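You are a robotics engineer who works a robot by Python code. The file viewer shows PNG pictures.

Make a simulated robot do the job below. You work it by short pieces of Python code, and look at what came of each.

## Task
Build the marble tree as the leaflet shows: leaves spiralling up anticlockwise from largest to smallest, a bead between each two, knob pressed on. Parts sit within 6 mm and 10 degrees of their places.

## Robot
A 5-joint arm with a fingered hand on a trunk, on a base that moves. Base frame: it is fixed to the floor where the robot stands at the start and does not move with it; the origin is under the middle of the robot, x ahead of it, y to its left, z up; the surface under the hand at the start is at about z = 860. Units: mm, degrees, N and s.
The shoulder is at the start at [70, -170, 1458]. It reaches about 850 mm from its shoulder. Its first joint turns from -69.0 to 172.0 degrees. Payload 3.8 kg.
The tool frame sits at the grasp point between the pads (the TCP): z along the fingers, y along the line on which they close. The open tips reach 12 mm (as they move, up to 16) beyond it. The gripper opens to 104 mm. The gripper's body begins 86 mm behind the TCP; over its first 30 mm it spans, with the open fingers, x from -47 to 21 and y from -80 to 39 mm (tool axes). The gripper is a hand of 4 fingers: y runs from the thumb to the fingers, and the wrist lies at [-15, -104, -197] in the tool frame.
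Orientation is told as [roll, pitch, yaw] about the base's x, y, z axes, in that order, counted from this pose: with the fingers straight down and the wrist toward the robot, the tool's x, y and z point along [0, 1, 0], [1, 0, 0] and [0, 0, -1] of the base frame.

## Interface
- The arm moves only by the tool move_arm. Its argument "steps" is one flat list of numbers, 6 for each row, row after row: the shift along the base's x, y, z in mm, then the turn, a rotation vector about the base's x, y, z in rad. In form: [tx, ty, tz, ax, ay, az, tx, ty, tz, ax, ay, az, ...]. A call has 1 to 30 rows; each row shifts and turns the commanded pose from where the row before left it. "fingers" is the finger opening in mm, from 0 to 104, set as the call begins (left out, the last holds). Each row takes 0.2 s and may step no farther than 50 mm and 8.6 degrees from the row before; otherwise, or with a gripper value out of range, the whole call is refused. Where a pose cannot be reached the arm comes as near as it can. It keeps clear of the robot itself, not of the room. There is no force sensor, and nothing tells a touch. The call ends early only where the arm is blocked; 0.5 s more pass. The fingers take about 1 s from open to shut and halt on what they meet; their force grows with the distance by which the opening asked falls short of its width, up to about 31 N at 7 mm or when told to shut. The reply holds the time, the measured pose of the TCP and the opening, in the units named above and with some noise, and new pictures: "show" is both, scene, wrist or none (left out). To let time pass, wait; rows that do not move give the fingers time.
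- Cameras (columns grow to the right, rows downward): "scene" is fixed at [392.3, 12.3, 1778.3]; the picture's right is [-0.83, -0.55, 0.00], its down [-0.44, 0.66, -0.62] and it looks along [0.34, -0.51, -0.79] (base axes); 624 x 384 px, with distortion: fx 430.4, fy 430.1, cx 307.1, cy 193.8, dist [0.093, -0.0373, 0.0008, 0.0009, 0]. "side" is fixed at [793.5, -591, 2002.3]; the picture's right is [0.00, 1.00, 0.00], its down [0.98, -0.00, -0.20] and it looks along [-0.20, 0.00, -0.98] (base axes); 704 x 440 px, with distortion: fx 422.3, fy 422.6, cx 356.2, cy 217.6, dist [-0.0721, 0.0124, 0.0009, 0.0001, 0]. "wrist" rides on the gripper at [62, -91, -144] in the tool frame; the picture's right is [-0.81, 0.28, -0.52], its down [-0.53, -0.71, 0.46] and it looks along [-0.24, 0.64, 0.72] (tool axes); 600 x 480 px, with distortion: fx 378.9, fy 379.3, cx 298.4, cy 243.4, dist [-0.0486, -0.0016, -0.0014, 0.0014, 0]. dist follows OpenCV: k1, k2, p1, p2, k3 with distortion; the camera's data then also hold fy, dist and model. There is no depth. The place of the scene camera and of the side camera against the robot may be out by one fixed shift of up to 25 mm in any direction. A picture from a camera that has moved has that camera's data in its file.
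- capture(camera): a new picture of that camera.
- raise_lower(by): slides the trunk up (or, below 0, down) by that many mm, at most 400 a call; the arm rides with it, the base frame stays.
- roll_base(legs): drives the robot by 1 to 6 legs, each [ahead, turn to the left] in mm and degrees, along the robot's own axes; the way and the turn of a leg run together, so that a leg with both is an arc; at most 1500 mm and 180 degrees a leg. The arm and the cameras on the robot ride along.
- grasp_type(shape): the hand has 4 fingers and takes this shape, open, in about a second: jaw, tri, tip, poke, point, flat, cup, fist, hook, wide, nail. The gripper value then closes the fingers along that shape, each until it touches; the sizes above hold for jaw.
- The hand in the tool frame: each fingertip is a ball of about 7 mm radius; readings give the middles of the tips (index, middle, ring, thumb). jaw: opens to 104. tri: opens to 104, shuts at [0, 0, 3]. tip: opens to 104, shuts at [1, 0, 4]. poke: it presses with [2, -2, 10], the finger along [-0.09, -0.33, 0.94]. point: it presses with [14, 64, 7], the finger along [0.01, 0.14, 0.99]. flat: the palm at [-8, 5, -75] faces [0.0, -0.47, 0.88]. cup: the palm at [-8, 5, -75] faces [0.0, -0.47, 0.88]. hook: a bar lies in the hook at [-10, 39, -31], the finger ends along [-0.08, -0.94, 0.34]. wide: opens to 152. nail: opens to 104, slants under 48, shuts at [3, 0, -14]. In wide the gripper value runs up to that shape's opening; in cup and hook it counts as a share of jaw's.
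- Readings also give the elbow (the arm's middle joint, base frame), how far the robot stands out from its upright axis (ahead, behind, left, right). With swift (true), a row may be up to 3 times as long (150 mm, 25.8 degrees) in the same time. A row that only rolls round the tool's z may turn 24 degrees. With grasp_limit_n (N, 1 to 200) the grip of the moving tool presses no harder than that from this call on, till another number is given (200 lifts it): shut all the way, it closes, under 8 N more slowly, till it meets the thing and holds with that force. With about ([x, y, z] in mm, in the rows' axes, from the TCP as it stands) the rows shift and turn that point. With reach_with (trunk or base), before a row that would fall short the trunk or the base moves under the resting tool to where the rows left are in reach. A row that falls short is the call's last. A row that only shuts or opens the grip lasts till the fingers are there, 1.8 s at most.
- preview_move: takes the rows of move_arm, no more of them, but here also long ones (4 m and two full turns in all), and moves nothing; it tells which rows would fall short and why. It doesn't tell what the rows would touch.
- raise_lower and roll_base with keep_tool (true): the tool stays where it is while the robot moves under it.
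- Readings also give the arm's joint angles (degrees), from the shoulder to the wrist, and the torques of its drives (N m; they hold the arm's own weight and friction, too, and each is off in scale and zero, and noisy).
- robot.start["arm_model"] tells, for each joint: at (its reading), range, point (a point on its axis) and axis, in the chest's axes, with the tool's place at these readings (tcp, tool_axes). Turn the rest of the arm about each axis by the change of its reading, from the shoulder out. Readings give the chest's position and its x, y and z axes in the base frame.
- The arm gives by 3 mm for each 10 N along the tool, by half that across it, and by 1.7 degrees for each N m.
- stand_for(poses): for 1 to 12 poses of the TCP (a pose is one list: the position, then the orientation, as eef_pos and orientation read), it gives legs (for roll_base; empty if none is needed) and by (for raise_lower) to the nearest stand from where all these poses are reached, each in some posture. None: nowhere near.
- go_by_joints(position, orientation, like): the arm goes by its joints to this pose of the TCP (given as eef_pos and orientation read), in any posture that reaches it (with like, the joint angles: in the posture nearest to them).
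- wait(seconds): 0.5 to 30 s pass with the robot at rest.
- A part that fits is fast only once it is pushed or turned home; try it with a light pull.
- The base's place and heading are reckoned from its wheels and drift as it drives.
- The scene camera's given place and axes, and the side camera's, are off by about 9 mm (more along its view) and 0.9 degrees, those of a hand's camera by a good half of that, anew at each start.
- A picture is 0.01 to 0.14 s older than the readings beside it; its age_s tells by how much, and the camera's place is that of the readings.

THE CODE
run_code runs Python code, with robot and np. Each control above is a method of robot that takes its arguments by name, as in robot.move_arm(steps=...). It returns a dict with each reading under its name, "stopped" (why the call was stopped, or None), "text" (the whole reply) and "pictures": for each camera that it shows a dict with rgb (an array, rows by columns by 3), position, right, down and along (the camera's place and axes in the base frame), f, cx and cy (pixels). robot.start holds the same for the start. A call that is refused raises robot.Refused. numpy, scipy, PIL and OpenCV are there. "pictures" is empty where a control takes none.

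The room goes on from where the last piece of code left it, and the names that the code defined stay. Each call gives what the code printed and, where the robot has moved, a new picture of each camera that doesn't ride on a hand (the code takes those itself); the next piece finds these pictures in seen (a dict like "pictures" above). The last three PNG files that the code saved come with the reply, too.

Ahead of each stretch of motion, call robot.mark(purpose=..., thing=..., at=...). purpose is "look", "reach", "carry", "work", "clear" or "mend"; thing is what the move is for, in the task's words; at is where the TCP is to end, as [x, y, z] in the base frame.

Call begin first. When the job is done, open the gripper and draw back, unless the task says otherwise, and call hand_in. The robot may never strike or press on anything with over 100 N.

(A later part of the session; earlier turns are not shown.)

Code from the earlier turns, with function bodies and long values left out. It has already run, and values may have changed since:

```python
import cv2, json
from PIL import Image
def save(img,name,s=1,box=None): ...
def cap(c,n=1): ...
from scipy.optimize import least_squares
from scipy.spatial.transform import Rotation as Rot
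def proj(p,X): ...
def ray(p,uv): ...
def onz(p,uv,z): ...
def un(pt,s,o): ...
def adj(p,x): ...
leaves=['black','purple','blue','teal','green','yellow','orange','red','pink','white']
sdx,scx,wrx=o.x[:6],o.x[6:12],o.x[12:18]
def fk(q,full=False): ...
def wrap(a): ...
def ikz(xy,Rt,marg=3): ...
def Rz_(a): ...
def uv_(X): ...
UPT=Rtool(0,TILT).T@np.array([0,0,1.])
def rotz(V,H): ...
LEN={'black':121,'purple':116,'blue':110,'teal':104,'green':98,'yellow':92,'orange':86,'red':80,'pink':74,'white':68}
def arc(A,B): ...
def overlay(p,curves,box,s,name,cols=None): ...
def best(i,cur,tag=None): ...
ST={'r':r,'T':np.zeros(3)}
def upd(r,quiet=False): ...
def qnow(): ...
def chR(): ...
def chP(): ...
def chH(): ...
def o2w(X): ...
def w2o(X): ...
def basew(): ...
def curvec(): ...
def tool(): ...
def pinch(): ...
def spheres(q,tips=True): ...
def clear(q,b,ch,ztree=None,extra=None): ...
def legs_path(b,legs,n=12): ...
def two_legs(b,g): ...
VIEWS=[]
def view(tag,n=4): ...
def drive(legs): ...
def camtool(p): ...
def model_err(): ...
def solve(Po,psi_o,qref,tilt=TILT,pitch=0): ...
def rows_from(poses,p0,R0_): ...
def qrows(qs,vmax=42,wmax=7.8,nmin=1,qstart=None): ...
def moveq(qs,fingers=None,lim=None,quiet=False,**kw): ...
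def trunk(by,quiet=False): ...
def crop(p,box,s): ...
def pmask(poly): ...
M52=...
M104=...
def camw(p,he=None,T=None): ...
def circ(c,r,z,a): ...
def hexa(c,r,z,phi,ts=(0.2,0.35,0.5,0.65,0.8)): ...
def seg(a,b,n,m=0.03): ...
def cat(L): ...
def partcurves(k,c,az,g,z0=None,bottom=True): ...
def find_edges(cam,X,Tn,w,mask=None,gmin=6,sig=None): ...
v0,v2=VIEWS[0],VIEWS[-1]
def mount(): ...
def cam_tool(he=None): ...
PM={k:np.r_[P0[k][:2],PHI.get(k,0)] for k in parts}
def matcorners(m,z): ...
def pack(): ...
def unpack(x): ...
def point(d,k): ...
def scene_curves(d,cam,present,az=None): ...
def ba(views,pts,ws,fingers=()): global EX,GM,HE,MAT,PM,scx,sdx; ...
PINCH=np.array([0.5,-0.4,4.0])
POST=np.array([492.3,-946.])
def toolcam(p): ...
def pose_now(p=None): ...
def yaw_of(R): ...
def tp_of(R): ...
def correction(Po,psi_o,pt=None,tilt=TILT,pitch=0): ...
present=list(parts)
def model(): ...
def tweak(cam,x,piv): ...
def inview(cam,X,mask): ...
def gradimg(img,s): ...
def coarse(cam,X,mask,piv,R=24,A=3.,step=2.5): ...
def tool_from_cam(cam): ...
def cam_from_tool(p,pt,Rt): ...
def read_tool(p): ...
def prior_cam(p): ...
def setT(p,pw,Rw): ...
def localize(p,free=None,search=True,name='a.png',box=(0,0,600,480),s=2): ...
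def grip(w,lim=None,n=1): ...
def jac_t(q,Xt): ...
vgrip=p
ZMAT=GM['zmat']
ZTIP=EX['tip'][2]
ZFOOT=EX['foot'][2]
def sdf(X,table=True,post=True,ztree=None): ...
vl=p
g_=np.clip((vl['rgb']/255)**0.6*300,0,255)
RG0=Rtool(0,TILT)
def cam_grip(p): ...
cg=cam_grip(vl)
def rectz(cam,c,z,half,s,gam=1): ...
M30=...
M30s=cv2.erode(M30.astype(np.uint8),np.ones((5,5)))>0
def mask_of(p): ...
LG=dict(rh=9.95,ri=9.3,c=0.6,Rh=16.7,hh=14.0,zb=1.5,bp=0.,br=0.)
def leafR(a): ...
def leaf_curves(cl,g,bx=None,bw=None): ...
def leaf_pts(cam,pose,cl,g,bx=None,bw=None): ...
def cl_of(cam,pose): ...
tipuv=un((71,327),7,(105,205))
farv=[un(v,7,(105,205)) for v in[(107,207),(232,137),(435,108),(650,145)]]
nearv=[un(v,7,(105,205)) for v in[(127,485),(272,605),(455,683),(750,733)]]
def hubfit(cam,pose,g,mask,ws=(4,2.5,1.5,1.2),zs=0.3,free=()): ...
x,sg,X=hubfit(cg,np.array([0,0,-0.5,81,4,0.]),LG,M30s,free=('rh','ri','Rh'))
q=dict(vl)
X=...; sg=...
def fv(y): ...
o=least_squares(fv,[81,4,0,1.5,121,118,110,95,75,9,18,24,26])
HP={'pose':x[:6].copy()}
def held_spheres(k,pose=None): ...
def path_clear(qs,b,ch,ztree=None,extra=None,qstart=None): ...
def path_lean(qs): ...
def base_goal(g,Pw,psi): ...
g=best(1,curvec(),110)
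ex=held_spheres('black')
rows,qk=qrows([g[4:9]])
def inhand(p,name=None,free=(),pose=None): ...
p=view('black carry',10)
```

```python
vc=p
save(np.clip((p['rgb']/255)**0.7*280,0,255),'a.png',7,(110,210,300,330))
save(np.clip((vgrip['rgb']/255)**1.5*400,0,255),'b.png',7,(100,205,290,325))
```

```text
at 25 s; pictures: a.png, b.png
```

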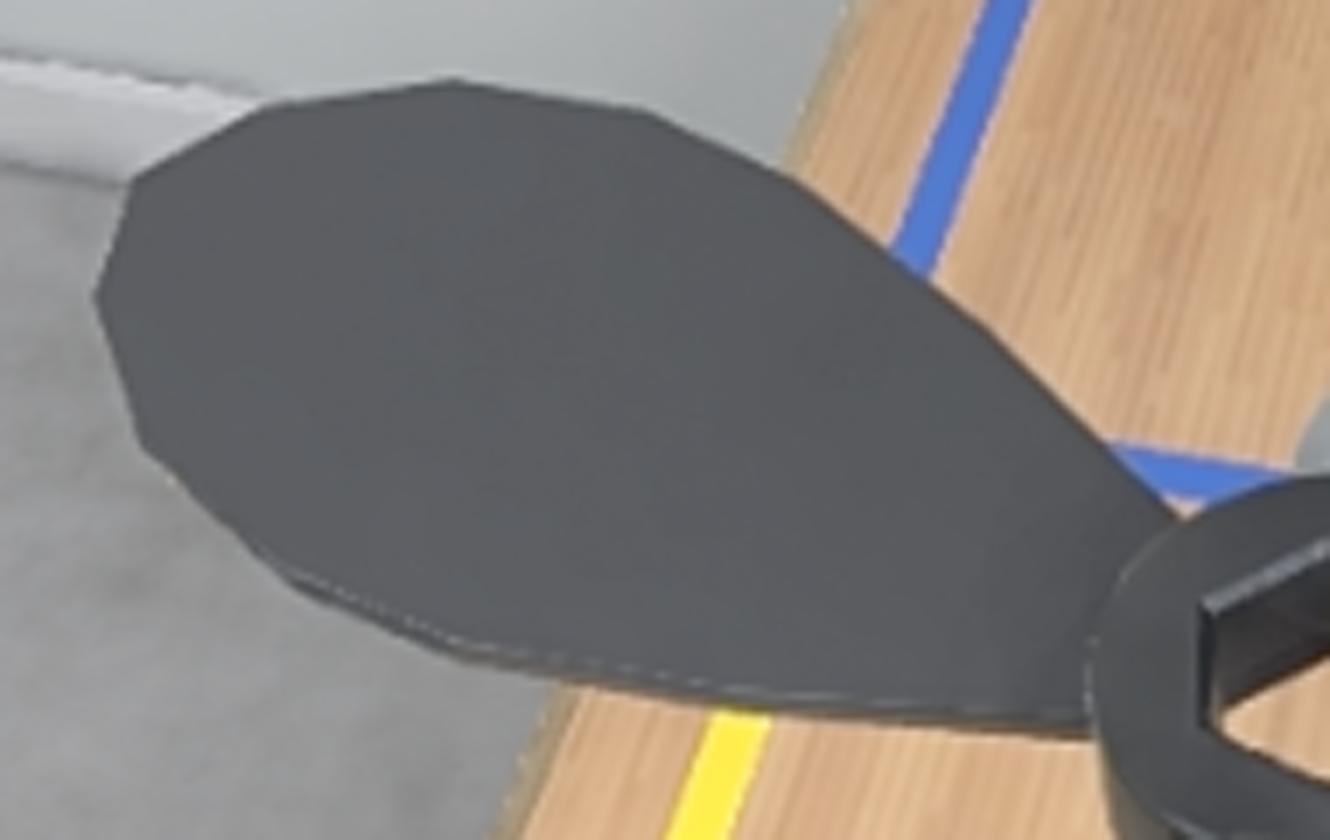

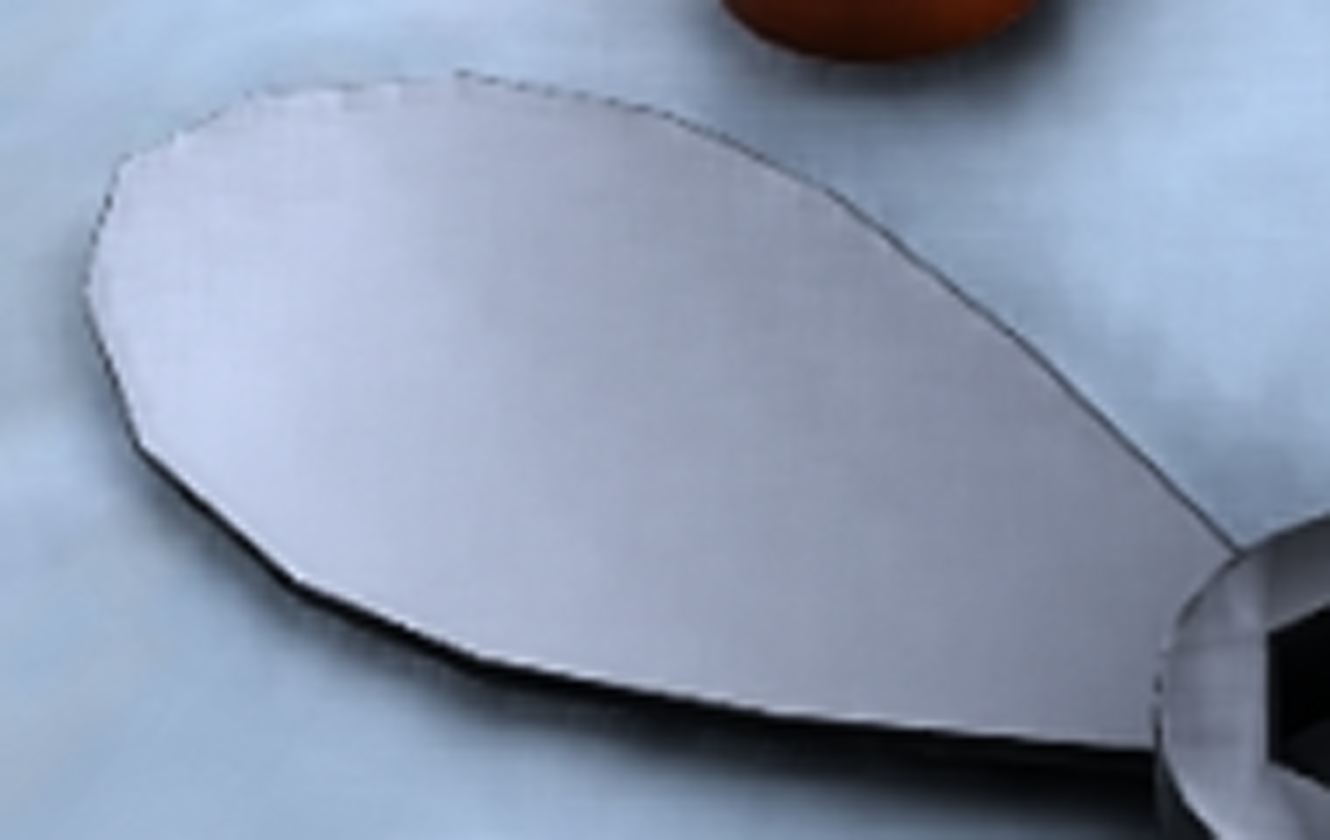

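```python
fv_=[un(v,7,(100,205)) for v in[(122,165),(255,95),(460,73),(665,113),(825,185),(1015,335)]]; nv_=[un(v,7,(100,205)) for v in[(87,292),(140,445),(295,578),(480,655),(780,715)]]
pose_m=np.array([799.93,-165.51,877.86,-21.77,1.6,2.2]); cam=vgrip['cam']; Rl=leafR(pose_m[3:])
def toleaf(uv,z=1.5,roll=0):
    o_=Rl.T@(cam['position']-pose_m[:3]); d_=ray(cam,uv)@Rl; n=np.array([0,-np.sin(np.radians(roll)),np.cos(np.radians(roll))]); t=(z-o_@n)/(d_@n); return o_+t[:,None]*d_
for roll in(0,-8,8): print(roll,toleaf(fv_,roll=roll)[:,:2].round(1).tolist(),toleaf(nv_,roll=roll)[:,:2].round(1).tolist())
cams=[(v2 if 'cam' in v2 else None)]
ST['T']=np.array([5.3,1.6,-1.7]); present.append('black'); PM['black']=np.array([800.5,-165.4,-21.]); localize(v2,search=False,name=None); present.remove('black')
ims=[rectz(v['cam'],(855,-185),ZMAT+7,80,4,1.2) for v in (v2,VIEWS[3],vgrip)]
save(np.hstack([ims[0],ims[2]]),'a.png'); print([v['tag'] for v in VIEWS])
```

```text
0 [[121.5, 1.6], [117.9, -10.5], [104.2, -21.5], [85.3, -26.3], [67.9, -25.9], [44.5, -19.3]] [[113.0, 13.8], [97.2, 23.5], [77.7, 27.2], [61.2, 25.8], [39.2, 19.5]]
-8 [[121.7, 1.5], [116.6, -9.6], [101.7, -19.5], [82.6, -23.7], [65.6, -23.3], [43.2, -17.5]] [[114.7, 12.9], [99.9, 22.1], [80.5, 25.6], [63.4, 24.3], [40.5, 18.2]]
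8 [[121.3, 1.8], [119.6, -11.6], [107.4, -24.0], [88.6, -29.5], [70.8, -29.0], [46.2, -21.5]] [[110.9, 14.9], [94.1, 25.1], [74.6, 28.9], [58.6, 27.5], [37.7, 20.9]]
loc [ 1.23 -0.31  0.16  0.03 -0.01 -0.03  0.    0.    0.  ] n 877 med 0.2 T [ 6.62  1.67 -1.73] pinch [ 801.61 -180.61  925.54] yaw -102.4 tilt 30.1 pitch -0.1
['start', 'stand0', 'black hover', 'black low', 'black down', 'black grip', 'black grip2', 'black lifted', 'black carry']
at 25 s; pictures: a.png
```

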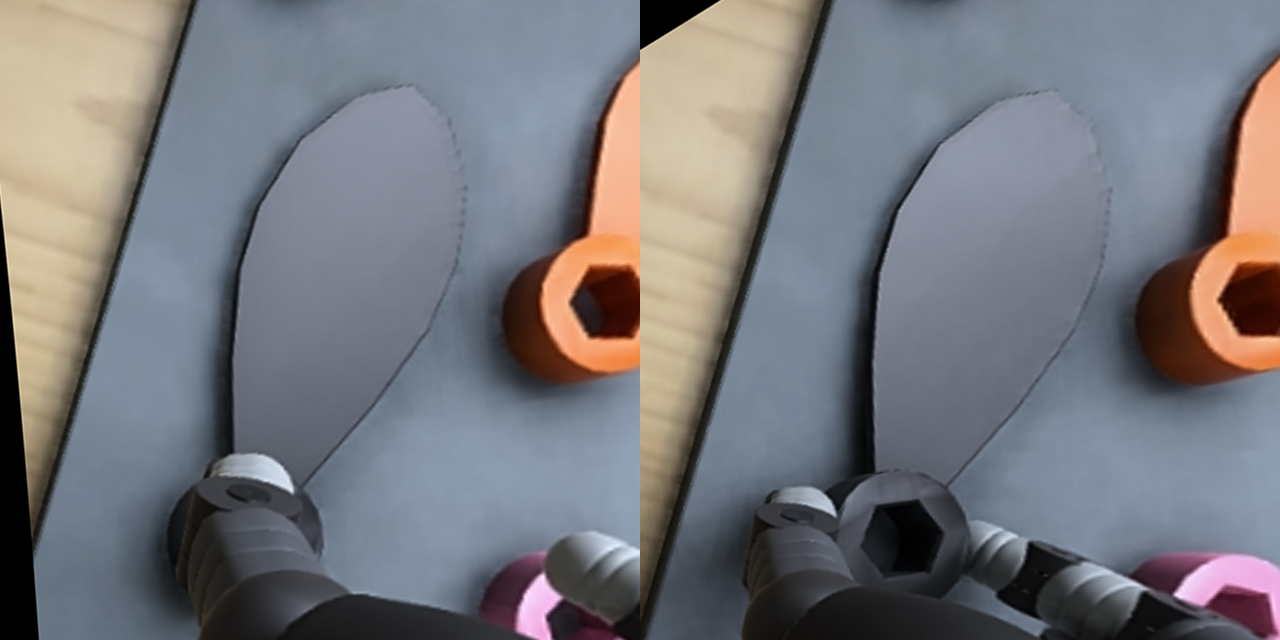

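```python
BX=np.array([14,42,64.5,81.6,101,115.7,121.5]); BW=np.array([8.5,17.3,23,24,20.2,11,0]); LG.update(zb=0.,br=-12.,bp=0.,th=3.)
def leaf_curves(cl,g,bx=None,bw=None):
    az=np.degrees(np.arctan2(cl[1],cl[0])); h=g['hh']/2; L=[]; o=np.zeros(2); ts=np.linspace(.15,.85,7)
    L.append(hexa(o,g['rh'],h,0,ts))
    X,T=hexa(o,g['ri'],-h+g['c'],0,ts); X0,_=hexa(o,9.3,-6.4,0,ts)
    Y=X0+(cl-X0)*((7-X0[:,2])/(cl[2]-X0[:,2]))[:,None]; nn=np.radians(30+60*np.arange(6)); vis=(Y[:,:2]@np.array([np.cos(nn),np.sin(nn)])).max(1)<7.4
    L.append((X[vis],T[vis])); L.append(circ(o,g['Rh'],h,np.linspace(40,320,36))); a=az+np.linspace(-80,80,14); L.append(circ(o,g['Rh'],-h,a[np.abs(wrap(a))>45]))
    e=np.degrees(np.arccos(16.7/max(np.hypot(cl[0],cl[1]),20)))
    for s in(1,-1):
        if abs(wrap(az+s*e))>45: a=np.radians(az+s*e); b=g['Rh']*np.array([np.cos(a),np.sin(a)]); L.append(seg([*b,-h],[*b,h],5,0.2))
    n=sum(len(l[0]) for l in L)
    if bx is not None:
        Rb=leafR([0,g['bp'],g['br']]); ref=g.get('ref')
        for s in(1,-1):
            V=np.c_[bx,s*bw,0*bx]@Rb.T+[0,0,g['zb']]; up=Rb[:,2]*g['th']/2; V0=np.c_[BX0,s*BW0,0*BX0]@leafR([0,0,-12]).T
            for i in range(len(bx)-1):
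                m=0.25 if i==0 else 0.12; L.append(seg(V[i]+up,V[i+1]+up,6,m))
                nrm=-s*np.cross(V0[i+1]-V0[i],leafR([0,0,-12])[:,2]); dv=cl-V0[i]
                if nrm@dv/np.linalg.norm(nrm)/np.linalg.norm(dv)>0.25: L.append(seg(V[i]-up,V[i+1]-up,6,m))
    X,T=cat(L); return X,T,n
BX0,BW0=BX.copy(),BW.copy()
sets=[(v2['cam'],0,M52),(VIEWS[3]['cam'],0,M52),(VIEWS[5]['cam'],0,M52),(vgrip['cam'],1,M30s),(cam_grip(vl),2,M30s),(cam_grip(vc),3,M30s)]
GK2=['rh','ri','Rh','zb','bp','br','th']
x=np.r_[[800.5,-165.4,877.8,-20.3,1.6,1.5],[799.9,-165.5,877.8,-21,1.6,1.5],[-.3,-1.5,-.3,80,4,1.5],[-.2,-2,-.3,78,6.3,1.1],[LG[k] for k in GK2],BX[1:],BW[:-1]]; x0=x.copy()
def un2(x): return {**LG,**dict(zip(GK2,x[24:31]))},np.r_[14,x[31:37]],np.r_[x[37:43],0]
for w in (6,4,2.5,1.5,1.2):
    g2,bx,bw=un2(x); E=[]
    for cam,i,m in sets:
        ps=x[6*i:6*i+6]; cl=cl_of(cam,ps); X,T,_=leaf_pts(cam,ps,cl,g2,bx,bw); E.append((cl,)+find_edges(cam,X,T,w,m,gmin=4))
    def f(x):
        g2,bx,bw=un2(x); r=[(((proj(cam,leaf_pts(cam,x[6*i:6*i+6],cl,g2,bx,bw)[0])-e)*n).sum(1)/0.5)[ok] for (cam,i,m),(cl,e,n,ok) in zip(sets,E)]
        return np.r_[np.concatenate(r),(x-x0)/np.r_[[3,3,.3,5,5,5]*4,[.5,.5,.5,1,3,4,.7],[4]*12]]
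    o=least_squares(f,x,loss='cauchy',max_nfev=12); x=o.x; print(w,o.cost,len(o.fun))
sg=np.sqrt(np.diag(np.linalg.inv(o.jac.T@o.jac)))
print(x[:24].reshape(4,6)); print(sg[:24].reshape(4,6)); print(dict(zip(GK2,x[24:31].round(2))),sg[24:31]); print(un2(x)[1:])
g2,bx,bw=un2(x); ims=[]
for (cam,i,m),(cl,*_) in list(zip(sets,E))[3::2]: ims.append(overlay(cam,[proj(cam,leaf_pts(cam,x[6*i:6*i+6],cl,g2,bx,bw)[0])],(100,205,340,345),5,None))
Image.fromarray(np.vstack(ims)).save('a.png')
```

```text
6 232.05203496111375 879
4 190.70157249868282 876
2.5 152.69357697461123 868
1.5 132.7070575296259 865
1.2 126.06540909786867 864
[[ 800.5  -165.47  877.83  -20.99    1.56    2.33]
 [ 799.98 -165.46  877.9   -21.35    1.67    2.15]
 [  -0.5    -1.48   -0.26   79.29    3.83    1.99]
 [  -1.27   -2.4    -0.44   77.34    5.82   -3.63]]
[[0.06 0.16 0.26 0.16 0.33 0.4 ]
 [0.07 0.21 0.32 0.17 0.34 0.45]
 [0.18 0.09 0.29 0.16 0.33 0.45]
 [0.25 0.11 0.38 0.15 0.34 0.55]]
{'rh': np.float64(10.38), 'ri': np.float64(9.76), 'Rh': np.float64(16.73), 'zb': np.float64(1.22), 'bp': np.float64(0.14), 'br': np.float64(-9.06), 'th': np.float64(-0.04)} [0.05 0.14 0.06 0.15 0.41 0.63 0.13]
(array([ 14.  ,  41.23,  63.6 ,  81.38, 100.68, 116.13, 122.4 ]), array([ 7.82, 17.9 , 23.87, 25.01, 21.13, 11.33,  0.  ]))
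at 25 s; pictures: a.png
```

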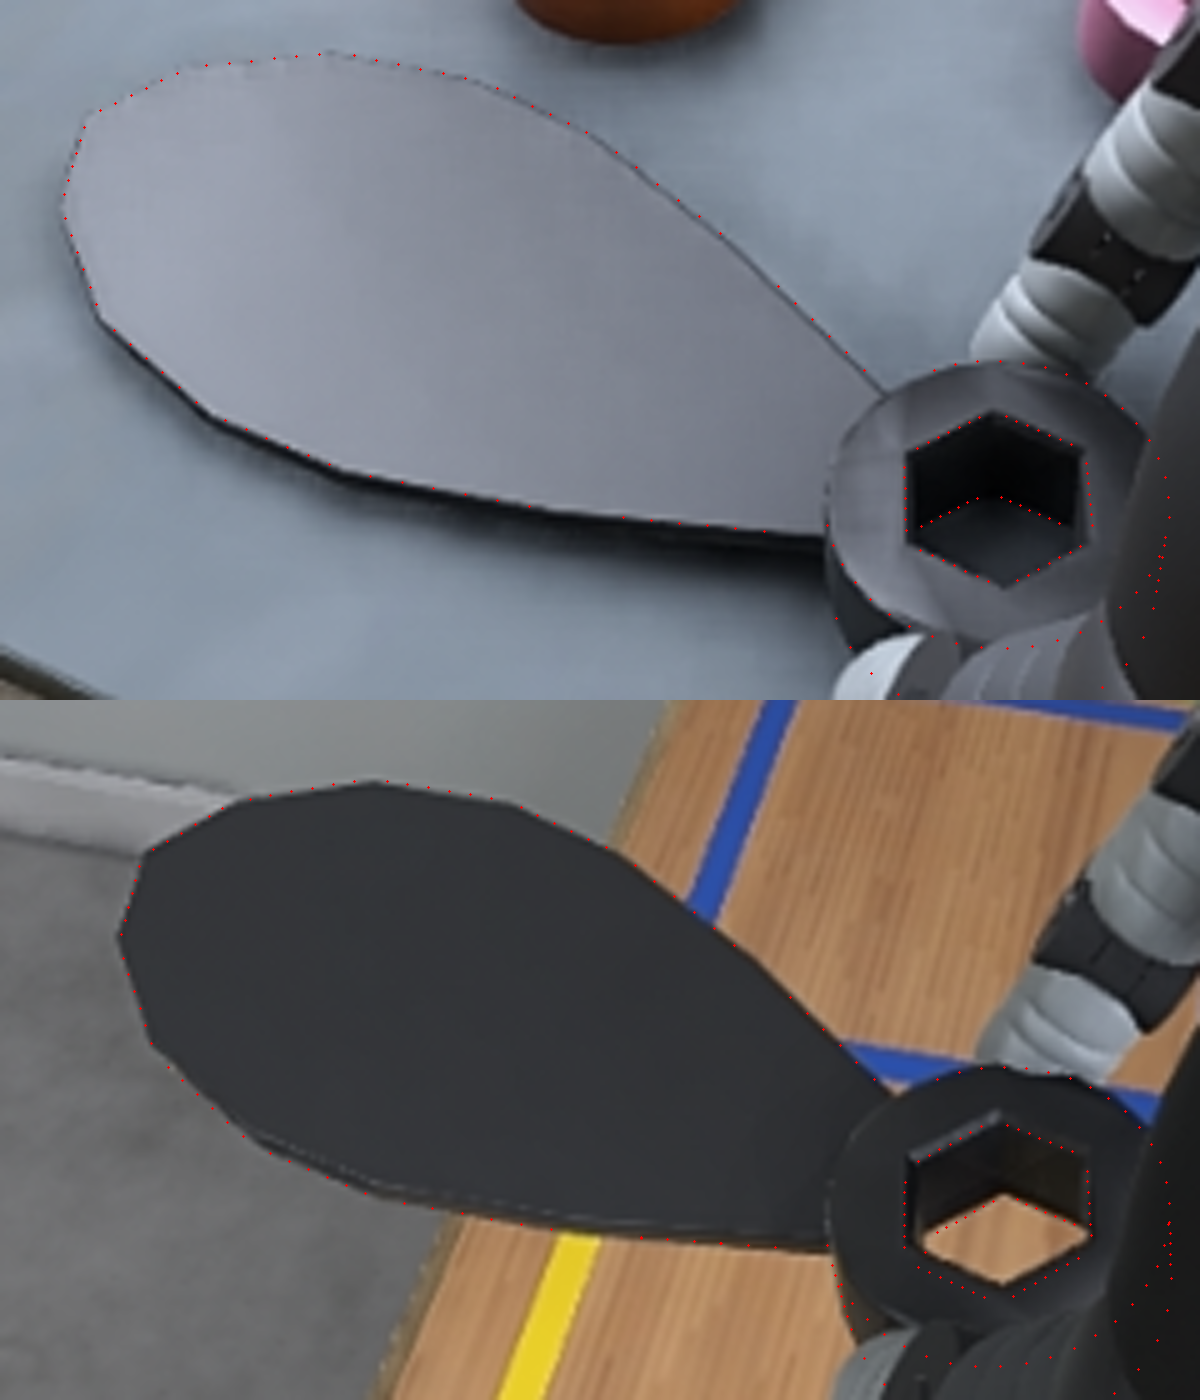

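```python
BX,BW=bx.copy(),bw.copy(); BX0,BW0=BX.copy(),BW.copy(); LG.update(rh=10.4,ri=9.75,Rh=16.75,zb=-0.25,br=-9.5,bp=0.,th=3.)
LEN={k:122.4-6*i for i,k in enumerate(leaves)}
def blade(k,sw=1.,dl=0.):
    f=(LEN[k]+dl-14)/(BX[-1]-14); return 14+(BX-14)*f, BW[0]+(BW-BW[0])*np.r_[1,[sw*(0.35+0.65*f)]*4,1,1]*1.0 if False else np.r_[BW[0],BW[1:]*sw*(0.42+0.58*f)]
SW={k:1. for k in leaves}
def leaffit(cam,k,pose,mask,ws=(4,2.5,1.5,1.2),zs=0.25,freew=False,name=None,sig=(3,3,8,5,3)):
    x=np.r_[pose,SW[k],0]; x0=x.copy(); g={**LG,'th':0.,'zb':LG['zb']+1.5}; gb={**g,'zb':LG['zb']-1.5}
    def pts(x,cl,gg):
        X,T,n=leaf_curves(cl,gg,*blade(k,x[6],x[7])); R=leafR(x[3:6]); return x[:3]+X@R.T,T@R.T,n
    for w in ws:
        cl=cl_of(cam,x[:6]); X,T,nh=pts(x,cl,g); Xb=pts(x,cl,gb)[0]
        # blade edges whose side face shows: seek between top and bottom, then take the nearer
        uv,ub=proj(cam,X),proj(cam,Xb); cen=proj(cam,x[:3]+leafR(x[3:6])@[LEN[k]*.6,0,0])[0]
        t=proj(cam,X+T*.2)-uv; nn=np.c_[-t[:,1],t[:,0]]; nn/=np.linalg.norm(nn,axis=1)[:,None]; nn*=np.sign(((uv-cen)*nn).sum(1))[:,None]
        side=(((ub-uv)*nn).sum(1)>0.3)&(np.arange(len(X))>=nh)
        e,n,ok=find_edges(cam,X,T,w,mask,gmin=4); e2,n2,ok2=find_edges(cam,(X+Xb)/2,T,w+1.2,mask,gmin=4,sig=9)
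        e[side],ok[side]=e2[side],ok2[side]; useb=side&(np.abs(((ub-e)*n).sum(1))<np.abs(((uv-e)*n).sum(1))); wt=np.where(side,0.9,0.45)
        def f(x):
            Xa=pts(x,cl,g)[0]; Xa=Xa-useb[:,None]*leafR(x[3:6])[:,2]*3
            return np.r_[(((proj(cam,Xa)-e)*n).sum(1)/wt)[ok],(x-x0)/np.r_[sig[0],sig[1],zs,sig[2],sig[3],sig[4],0.08 if freew else 0.005,0.7 if freew else 0.1]]
        o=least_squares(f,x,loss='cauchy',max_nfev=12); x=o.x
    if freew: SW[k]=x[6]; LEN[k]+=x[7]; x[7]=0
    X=pts(x,cl,g)[0]
    return x[:6],np.median(np.abs(o.fun[:-8]))*0.45,X
def inhand(p,k,name='b.png',box=None,**kw):
    cg=cam_grip(p); x,m,X=leaffit(cg,k,HP['pose'],M30s,**kw); HP['pose']=x; print('in hand',x,'med',round(m,2)); uv=proj(cg,X)
    if name:
        lo=np.maximum(uv.min(0)-12,0).astype(int); hi=np.minimum(uv.max(0)+12,[600,480]).astype(int); q=dict(p); q['rgb']=np.clip((p['rgb']/255)**0.8*265,0,255); overlay(q,[uv],box or (*lo,*hi),5,name)
    return x
HP['pose']=np.array([-.2,-2,-.3,77.3,6,1.]); inhand(vc,'black')
def place_pose(theta):
    """world tool rotation and tool point (hub middle) that set the held part level, pointing along theta"""
    ps=HP['pose']; return Rz_(theta)@leafR(ps[3:]).T@RG0, PINCH+RG0.T@ps[:3]
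def solveR(b,Pw,Rw,pt,qref):
    R=Rz_(-b[2])@Rw; s=ikz(rotz(np.array(Pw[:2])-b[:2],-b[2])-(R@pt)[:2],R,2)
    if not s: return None,None
    q,z=min(s,key=lambda a:np.abs(a[0]-qref).max()); return q,z+(R@pt)[2]
def robust(b,Pw,Rw,pt,qref,d=15,a=2):
    zs=[];dq=0;q,z=solveR(b,Pw,Rw,pt,qref)
    if q is None: return None
    for e in ([d,0,0],[-d,0,0],[0,d,0],[0,-d,0],[0,0,a],[0,0,-a]):
        q2,z2=solveR(b+e,Pw,Rw,pt,q)
        if q2 is None: return None
        zs.append(z2); dq=max(dq,np.abs(q2-q).max())
    return q,z,min(zs),max(zs),dq
def post_in_grip(b,q):
    pf,Rf=fk(q); Pw=b[:2]+rotz((pf+Rf@PINCH)[:2],b[2]); return rotz(POST-Pw,-(b[2]+yaw_of(Rf)))
Rw,pt=place_pose(140); b0=basew(); print(b0)
for a in (-850,-830,-810,-790,-770):
    for t in (-14,-11,-8,-5):
        b=legs_path(b0,[(a,t)],1)[-1]; rb=robust(b,POST,Rw,pt,qnow())
        print(a,t,post_in_grip(b,qnow()).round(),None if rb is None else (rb[0].round(),np.round(rb[1:])))
```

```text
in hand [-0.36 -1.97 -0.28 77.38  6.14  1.14] med 0.11
[  43.65 -200.14   73.52]
-850 -14 [124.   9.] None
-850 -11 [88.  6.] None
-850 -8 [52.  4.] None
-850 -5 [16.  4.] None
-830 -14 [104.   4.] None
-830 -11 [68.  1.] None
-830 -8 [32.  0.] None
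-830 -5 [-4.  1.] None
-810 -14 [85. -0.] None
-810 -11 [49. -3.] None
-810 -8 [12. -4.] None
-810 -5 [-23.  -2.] (array([-44.,  88.,  29.,  85., 116.]), array([-261., -302., -189.,    9.]))
-790 -14 [65. -5.] None
-790 -11 [29. -7.] None
-790 -8 [-7. -7.] None
-790 -5 [-43.  -6.] (array([-44.,  86.,  28.,  86., 114.]), array([-274., -313., -211.,    8.]))
-770 -14 [ 46. -10.] None
-770 -11 [ 10. -12.] None
-770 -8 [-27. -11.] None
-770 -5 [-63.  -9.] (array([-45.,  84.,  26.,  88., 112.]), array([-284., -322., -225.,    8.]))
at 25 s; pictures: b.png
```

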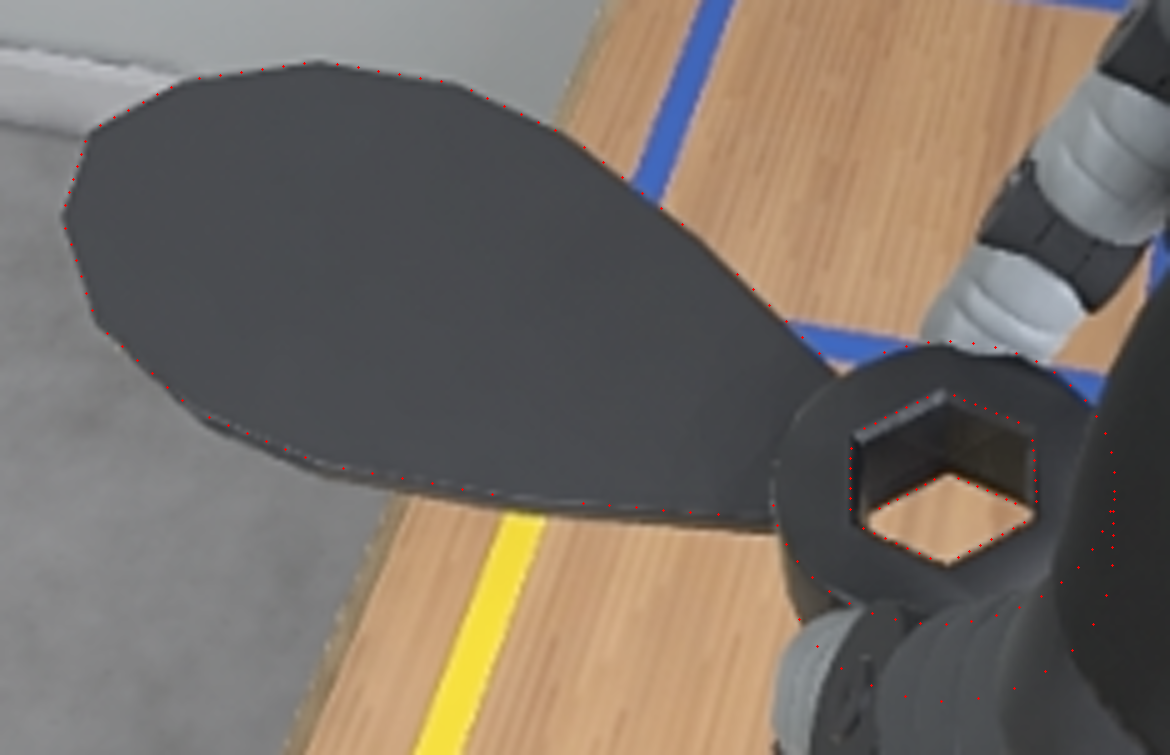

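```python
def tip_visible(b,q,ch,k):
    pf,Rf=fk(q); Rb=Rz_(b[2]); cam=cam_from_tool(VIEWS[0],np.r_[b[:2],ch]+Rb@pf,Rb@Rf); uv=proj(cam,[*POST,ZTIP-8])[0]
    m=M30.copy().astype(np.uint8); cg=cam_grip(VIEWS[0]); ps=HP['pose']
    pts=circ([0,0],18,0,np.arange(0,360,20))[0]; cv2.fillConvexPoly(m,cv2.convexHull(proj(cg,np.r_[pts+[0,0,7],pts-[0,0,7]]).astype(np.int32)),1)
    if k in leaves:
        bx,bw=blade(k); V=np.r_[np.c_[bx,bw,0*bx],np.c_[bx,-bw,0*bx]]@leafR(ps[3:]).T+ps[:3]; cv2.fillConvexPoly(m,cv2.convexHull(proj(cg,V).astype(np.int32)),1)
    m[0]=m[-1]=1; m[:,0]=m[:,-1]=1
    if not(0<uv[0]<599 and 0<uv[1]<479): return 0,uv
    return cv2.distanceTransform(1-m,cv2.DIST_L2,3)[int(uv[1]),int(uv[0])],uv
for a in range(-920,-640,30):
    for t in range(-14,11,3):
        b=legs_path(b0,[(a,t)],1)[-1]; pg=post_in_grip(b,qnow())
        if np.linalg.norm(pg)>130: continue
        rb=robust(b,POST,Rw,pt,qnow())
        if rb is not None: print(a,t,pg.round(),rb[0].round(),np.round(rb[1:]),'vis',tip_visible(b,qnow(),chP()[2],'black'))
```

```text
-920 -2 [50. 16.] [-40.  94.  35.  76. 124.] [-229. -273. -137.   12.] vis (np.float32(0.0), array([292.22, 282.17]))
-920 1 [16. 18.] [-42.  86.  41.  68. 118.] [-306. -335. -271.    5.] vis (np.float32(0.0), array([273.35, 323.14]))
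-920 4 [-17.  23.] [-44.  80.  43.  64. 114.] [-361. -383. -335.    4.] vis (np.float32(14.325), array([248.5 , 369.71]))
-920 7 [-50.  28.] [-44.  74.  45.  60. 110.] [-406. -424. -385.    3.] vis (np.float32(54.435043), array([216.54, 422.48]))
-920 10 [-83.  36.] [-44.  68.  45.  58. 106.] [-444. -459. -426.    4.] vis (0, array([176.34, 481.78]))
-890 -2 [21. 12.] [-42.  90.  36.  75. 120.] [-267. -303. -213.    7.] vis (np.float32(0.0), array([285.03, 319.83]))
-890 1 [-14.  15.] [-44.  83.  40.  70. 115.] [-331. -357. -299.    5.] vis (np.float32(0.955), array([262.65, 367.35]))
-890 4 [-47.  20.] [-45.  77.  42.  66. 111.] [-379. -400. -355.    4.] vis (np.float32(55.390045), array([233.29, 421.67]))
-890 7 [-80.  27.] [-45.  71.  42.  63. 107.] [-420. -438. -400.    4.] vis (0, array([195.64, 483.35]))
-890 10 [-113.   35.] [-45.  66.  43.  61. 104.] [-456. -471. -438.    4.] vis (0, array([148.68, 552.18]))
-860 -2 [-9.  8.] [-43.  86.  35.  76. 116.] [-294. -326. -250.    6.] vis (np.float32(0.0), array([276.66, 363.66]))
-860 1 [-43.  12.] [-45.  80.  38.  71. 112.] [-349. -374. -320.    4.] vis (np.float32(48.97181), array([250.14, 419.19]))
-860 4 [-77.  17.] [-45.  74.  39.  68. 108.] [-394. -414. -370.    4.] vis (0, array([215.43, 482.86]))
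-860 7 [-110.   25.] [-46.  69.  40.  66. 104.] [-431. -449. -411.    4.] vis (0, array([171.25, 554.81]))
-830 -2 [-39.   4.] [-45.  83.  34.  78. 113.] [-314. -344. -275.    5.] vis (np.float32(38.523003), array([266.86, 415.08]))
-830 1 [-73.   8.] [-46.  77.  36.  74. 109.] [-364. -388. -335.    4.] vis (0, array([235.42, 480.32]))
-830 4 [-107.   15.] [-46.  72.  37.  71. 105.] [-404. -424. -381.    4.] vis (0, array([194.52, 554.92]))
-800 -5 [-33.  -4.] [-44.  87.  28.  85. 115.] [-268. -308. -202.    9.] vis (np.float32(27.154299), array([283.22, 409.41]))
-800 -2 [-68.  -0.] [-46.  80.  32.  80. 110.] [-329. -357. -292.    5.] vis (np.float32(3.82), array([255.32, 475.75]))
-800 1 [-103.    5.] [-47.  75.  33.  77. 106.] [-374. -397. -346.    4.] vis (0, array([218.12, 552.46]))
-770 -5 [-63.  -9.] [-45.  84.  26.  88. 112.] [-284. -322. -225.    8.] vis (np.float32(9.55), array([274.84, 469.24]))
-770 -2 [-98.  -5.] [-47.  78.  29.  83. 107.] [-338. -367. -302.    5.] vis (0, array([241.71, 547.48]))
-740 -5 [-92. -14.] [-46.  82.  23.  90. 109.] [-293. -330. -235.    8.] vis (0, array([264.91, 540.05]))
-740 -2 [-128.   -9.] [-47.  76.  26.  86. 105.] [-343. -372. -306.    6.] vis (0, array([225.83, 631.42]))
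-710 -5 [-122.  -19.] [-47.  80.  20.  94. 107.] [-296. -334. -231.    9.] vis (0, array([253.26, 623.24]))
at 25 s; pictures: none, as the robot has not moved
```

```python
lg=[(-798,-4.6)]; pa=legs_path(basew(),lg,40); print(min(clear(qnow(),b,chP()[2],extra=held_spheres('black')) for b in pa),pa[-1])
drive(lg); print(basew(),post_in_grip(basew(),qnow()))
p=view('black at post',10); inhand(p,'black',name=None); save(p['rgb'],'a.png',2)
```

```text
35.273383944943575 [-213.23 -955.44   68.92]
t 29.8 stopped None tcp [532.4, -886.3, 1199.6] [30.2, 0.3, 63.4] w 26.7 q [-47.   90.   35.3  73.6 114.9] chest [-190.1, -948.9, 1485.5] H 70.4
[-212.   -941.07   68.68] [-50.38  -7.74]
in hand [-0.52 -2.66 -0.2  78.68  6.43  0.2 ] med 0.12
at 30 s; pictures: scene, side, a.png
```

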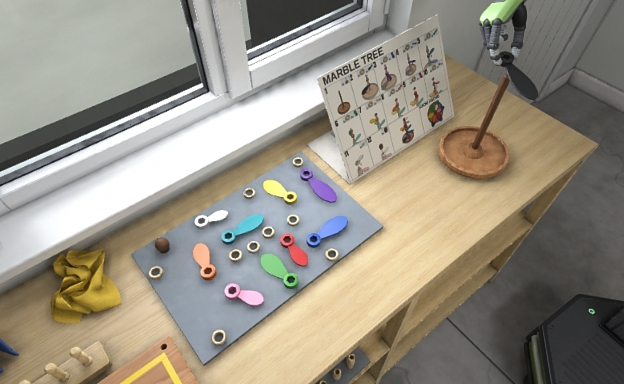

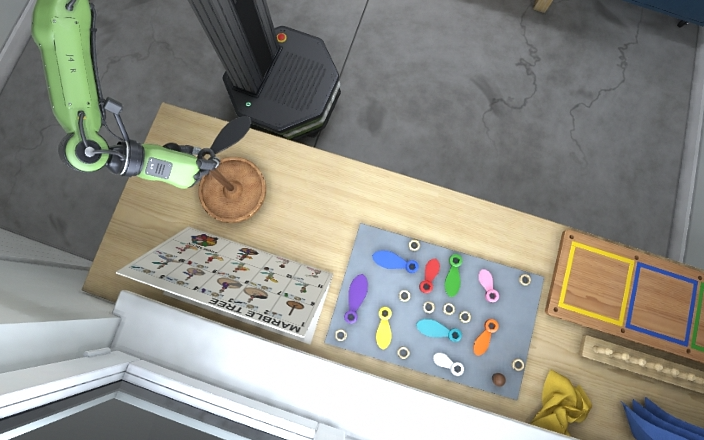

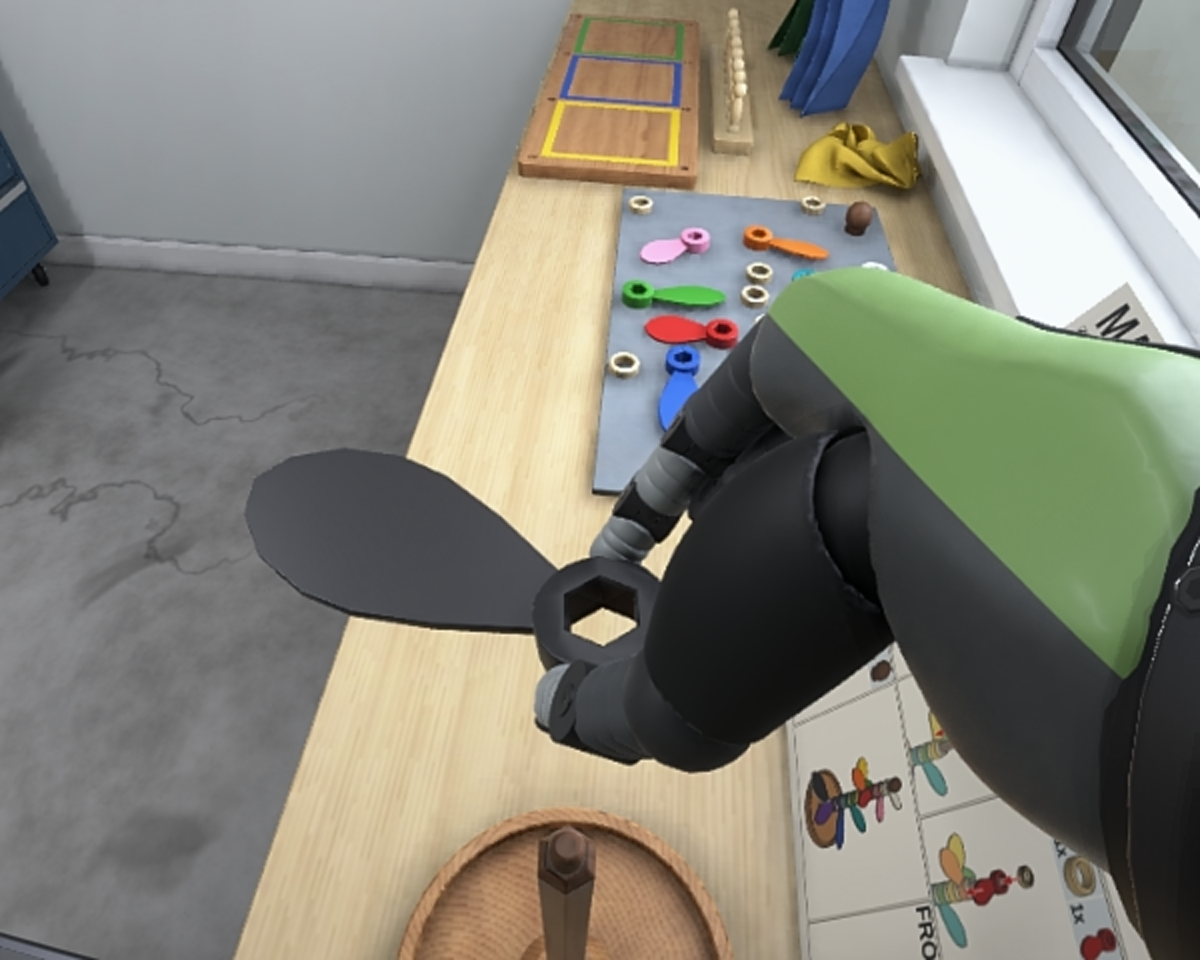

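```python
vp0=view('black at post',16); VIEWS.pop(-2); p=vp0
save(np.clip((p['rgb']/255)**0.75*330,0,255),'a.png',16,(250,400,320,480))
localize(p,search=True,name='b.png')
sc1=cap('scene',16); sd1=cap('side',16)
save(np.clip((sc1['rgb']/255)**0.8*280,0,255),'c.png',9,(430,40,545,190))
```

```text
loc [ -3.47 -10.83   0.62   0.02  -0.04  -0.12   0.     0.     0.  ] n 566 med 0.21 T [ 5.   -8.12 -1.85] pinch [ 506.44 -909.9  1196.  ] yaw 61.5 tilt 30.1 pitch -0.1
at 30 s; pictures: a.png, b.png, c.png
```

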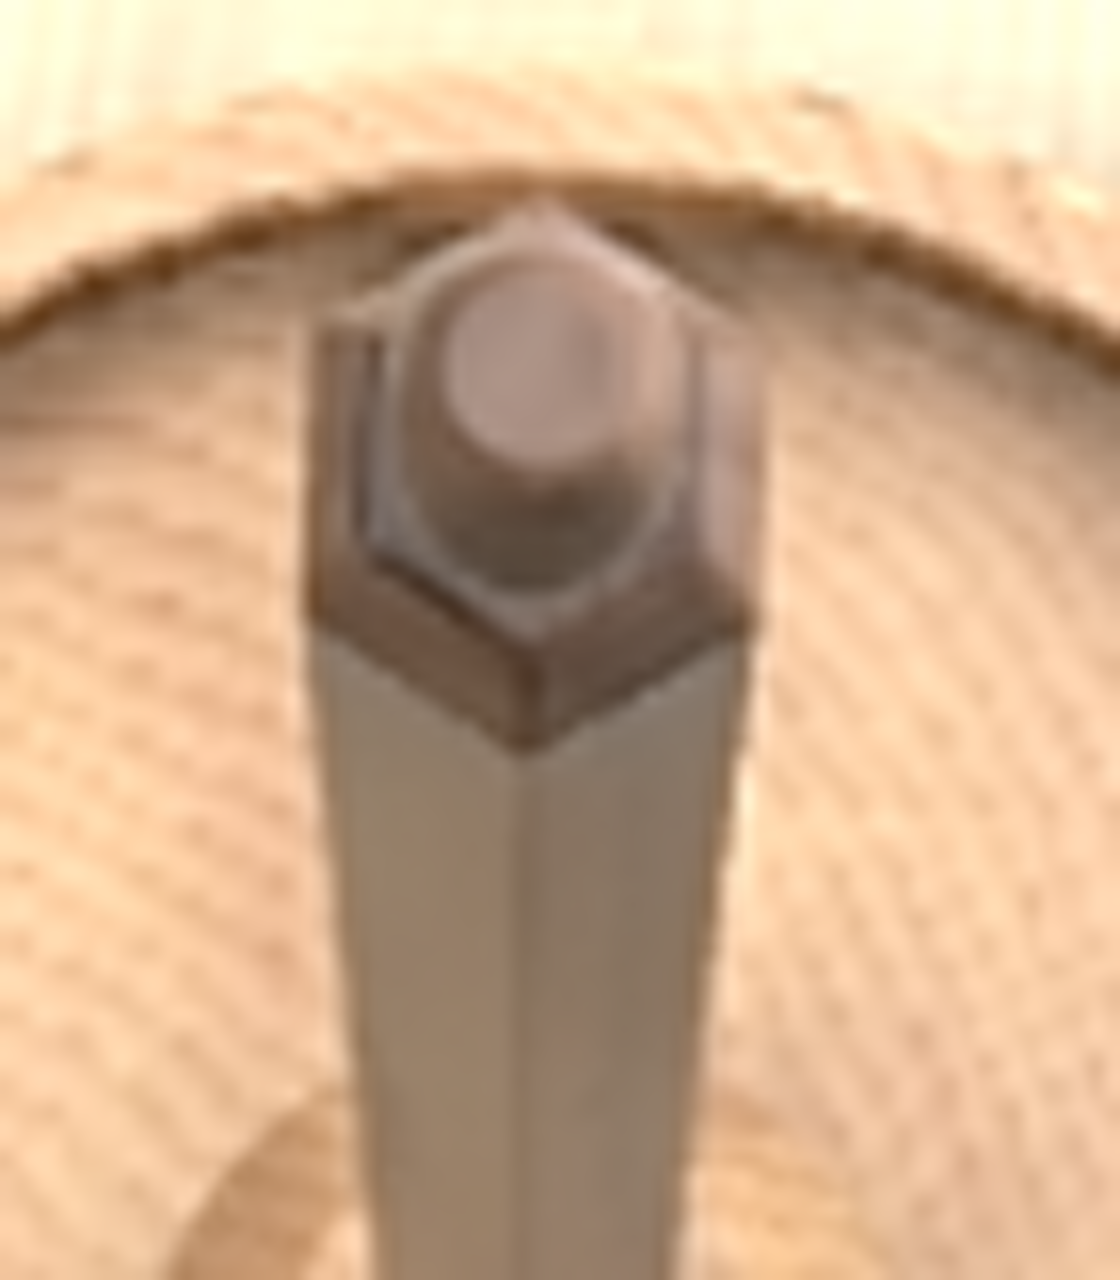

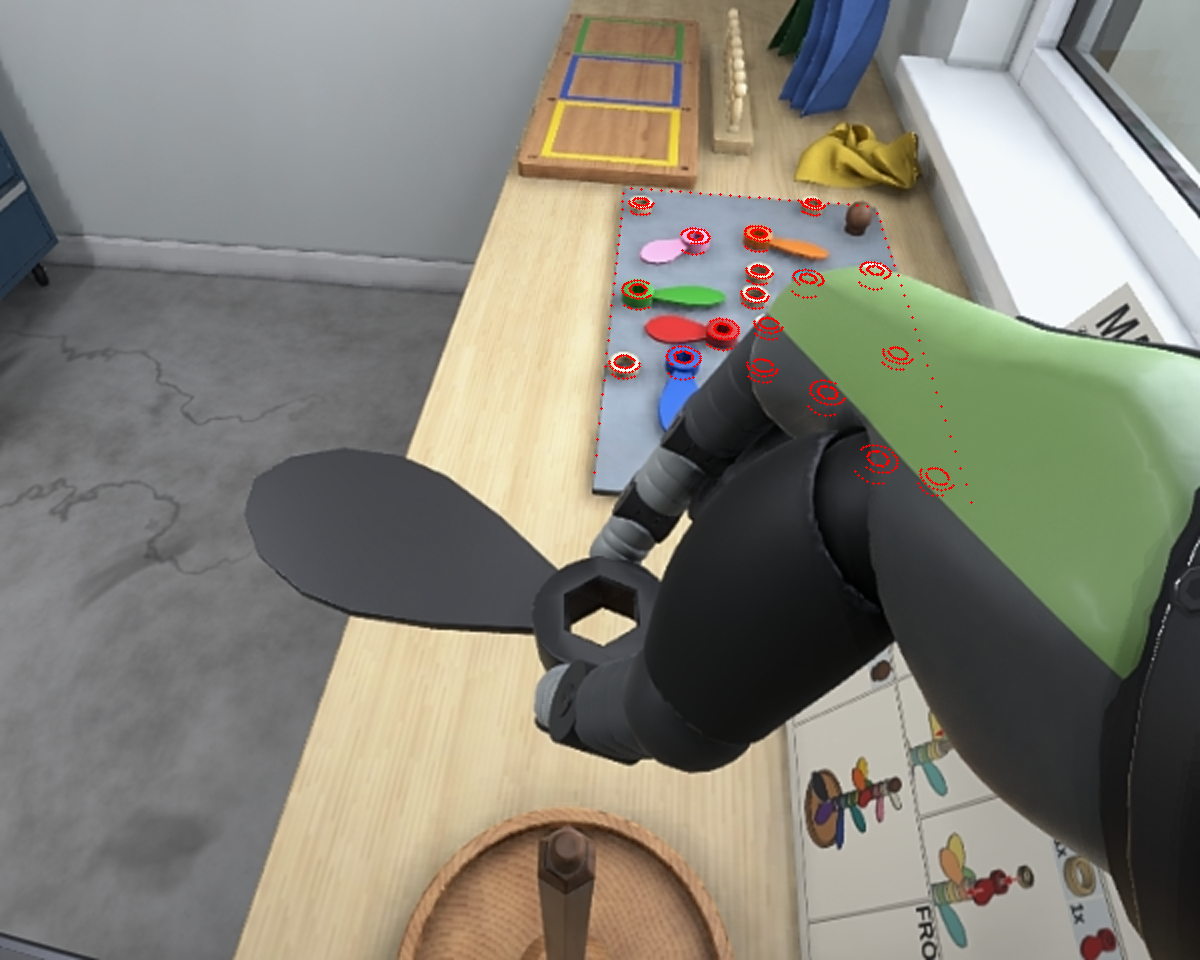

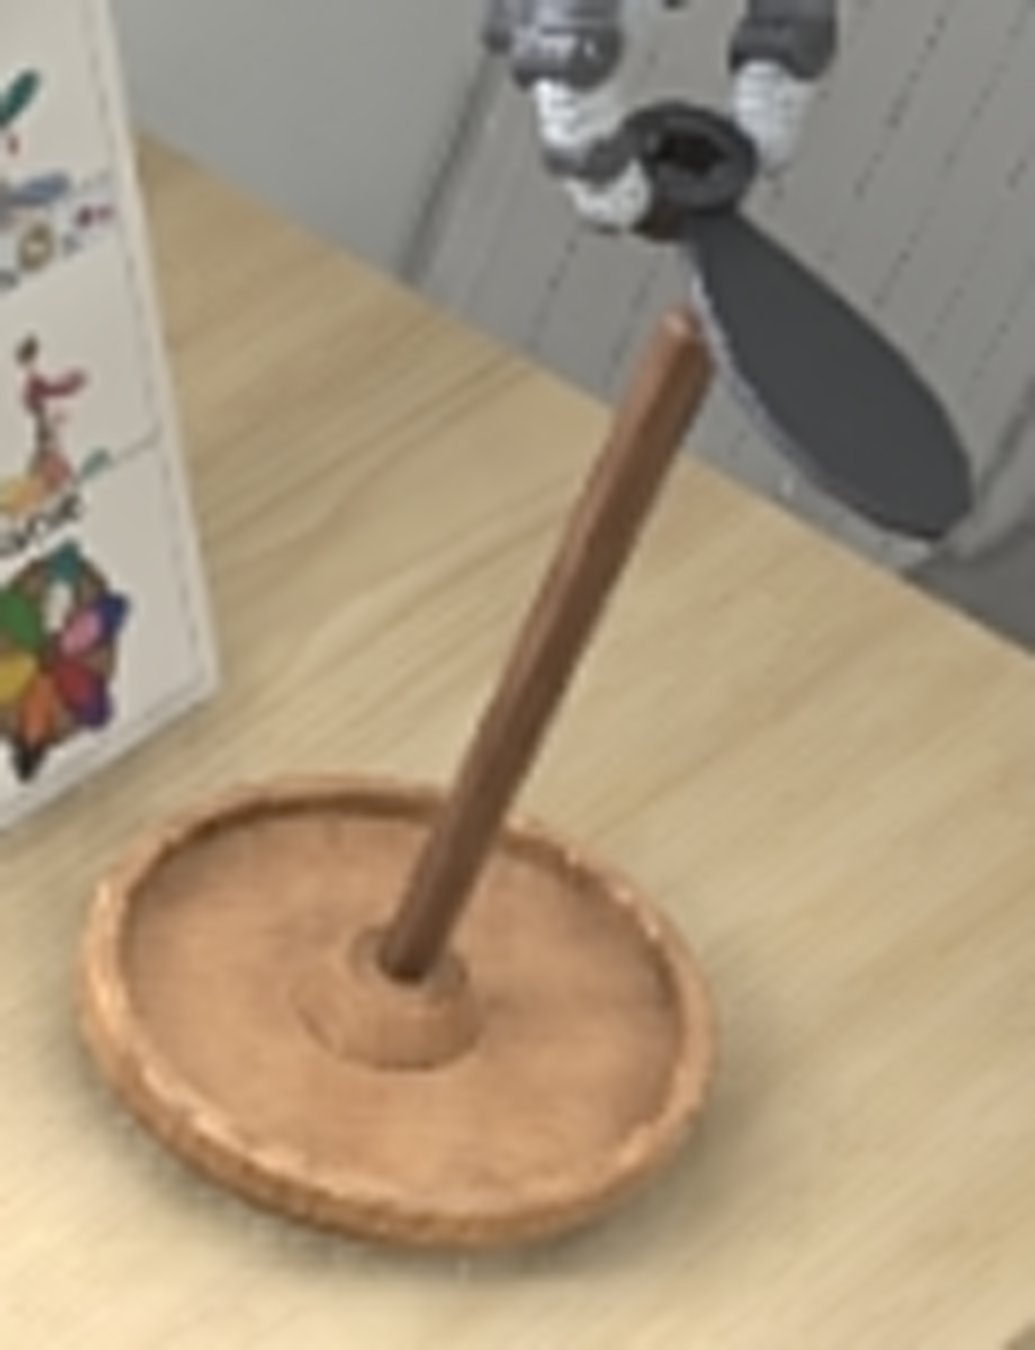

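```python
Tkeep=ST['T'].copy(); ST['T']=np.array([0,-5.,0]); present.append('black'); localize(v0,name=None); present.remove('black'); ST['T']=Tkeep
c0,c1=v0['cam'],vp0['cam']
print('tip',onz(c1,un((531,365),16,(250,400)),ZTIP))
V=onz(c1,[un(v,16,(250,400)) for v in[(541,196),(768,335),(755,622),(526,757),(303,610),(312,322)]],ZTIP-15); c=V.mean(0); print(c,np.linalg.norm(V-c,axis=1),np.degrees(np.arctan2(*(V-c)[:,[1,0]].T)))
print('foot',onz(c0,[un(p_,5,(340,330)) for p_ in[(449,443),(432,461),(437,501),(462,520)]],ZFOOT))
save(np.hstack([rectz(c0,POST,ZFOOT-10,110,3),rectz(c1,POST,ZFOOT-10,110,3)]),'a.png')
scA=adj(sc1,scx); sdA=adj(sd1,sdx)
save(np.hstack([rectz(scA,POST,ZFOOT-10,110,3),rectz(sdA,POST,ZFOOT-10,110,3)]),'b.png')
```

```text
loc [ 5.03  1.61  0.65  0.01  0.01 -0.01  0.    0.    0.  ] n 679 med 0.18 T [ 5.17 -3.3  -0.01] pinch [ 412.61 -646.11 1098.31] yaw 0.0 tilt -0.0 pitch -0.0
tip [[ 492.09 -949.9  1152.68]]
[ 492.33 -949.37 1137.68] [9.24 9.3  9.05 9.19 9.06 9.26] [  77.7    17.42  -44.49 -102.59 -161.4   136.42]
foot [[ 499.34 -942.81  899.88]
 [ 492.83 -937.63  899.88]
 [ 484.14 -940.3   899.88]
 [ 482.86 -949.    899.88]]
at 30 s; pictures: a.png, b.png
```

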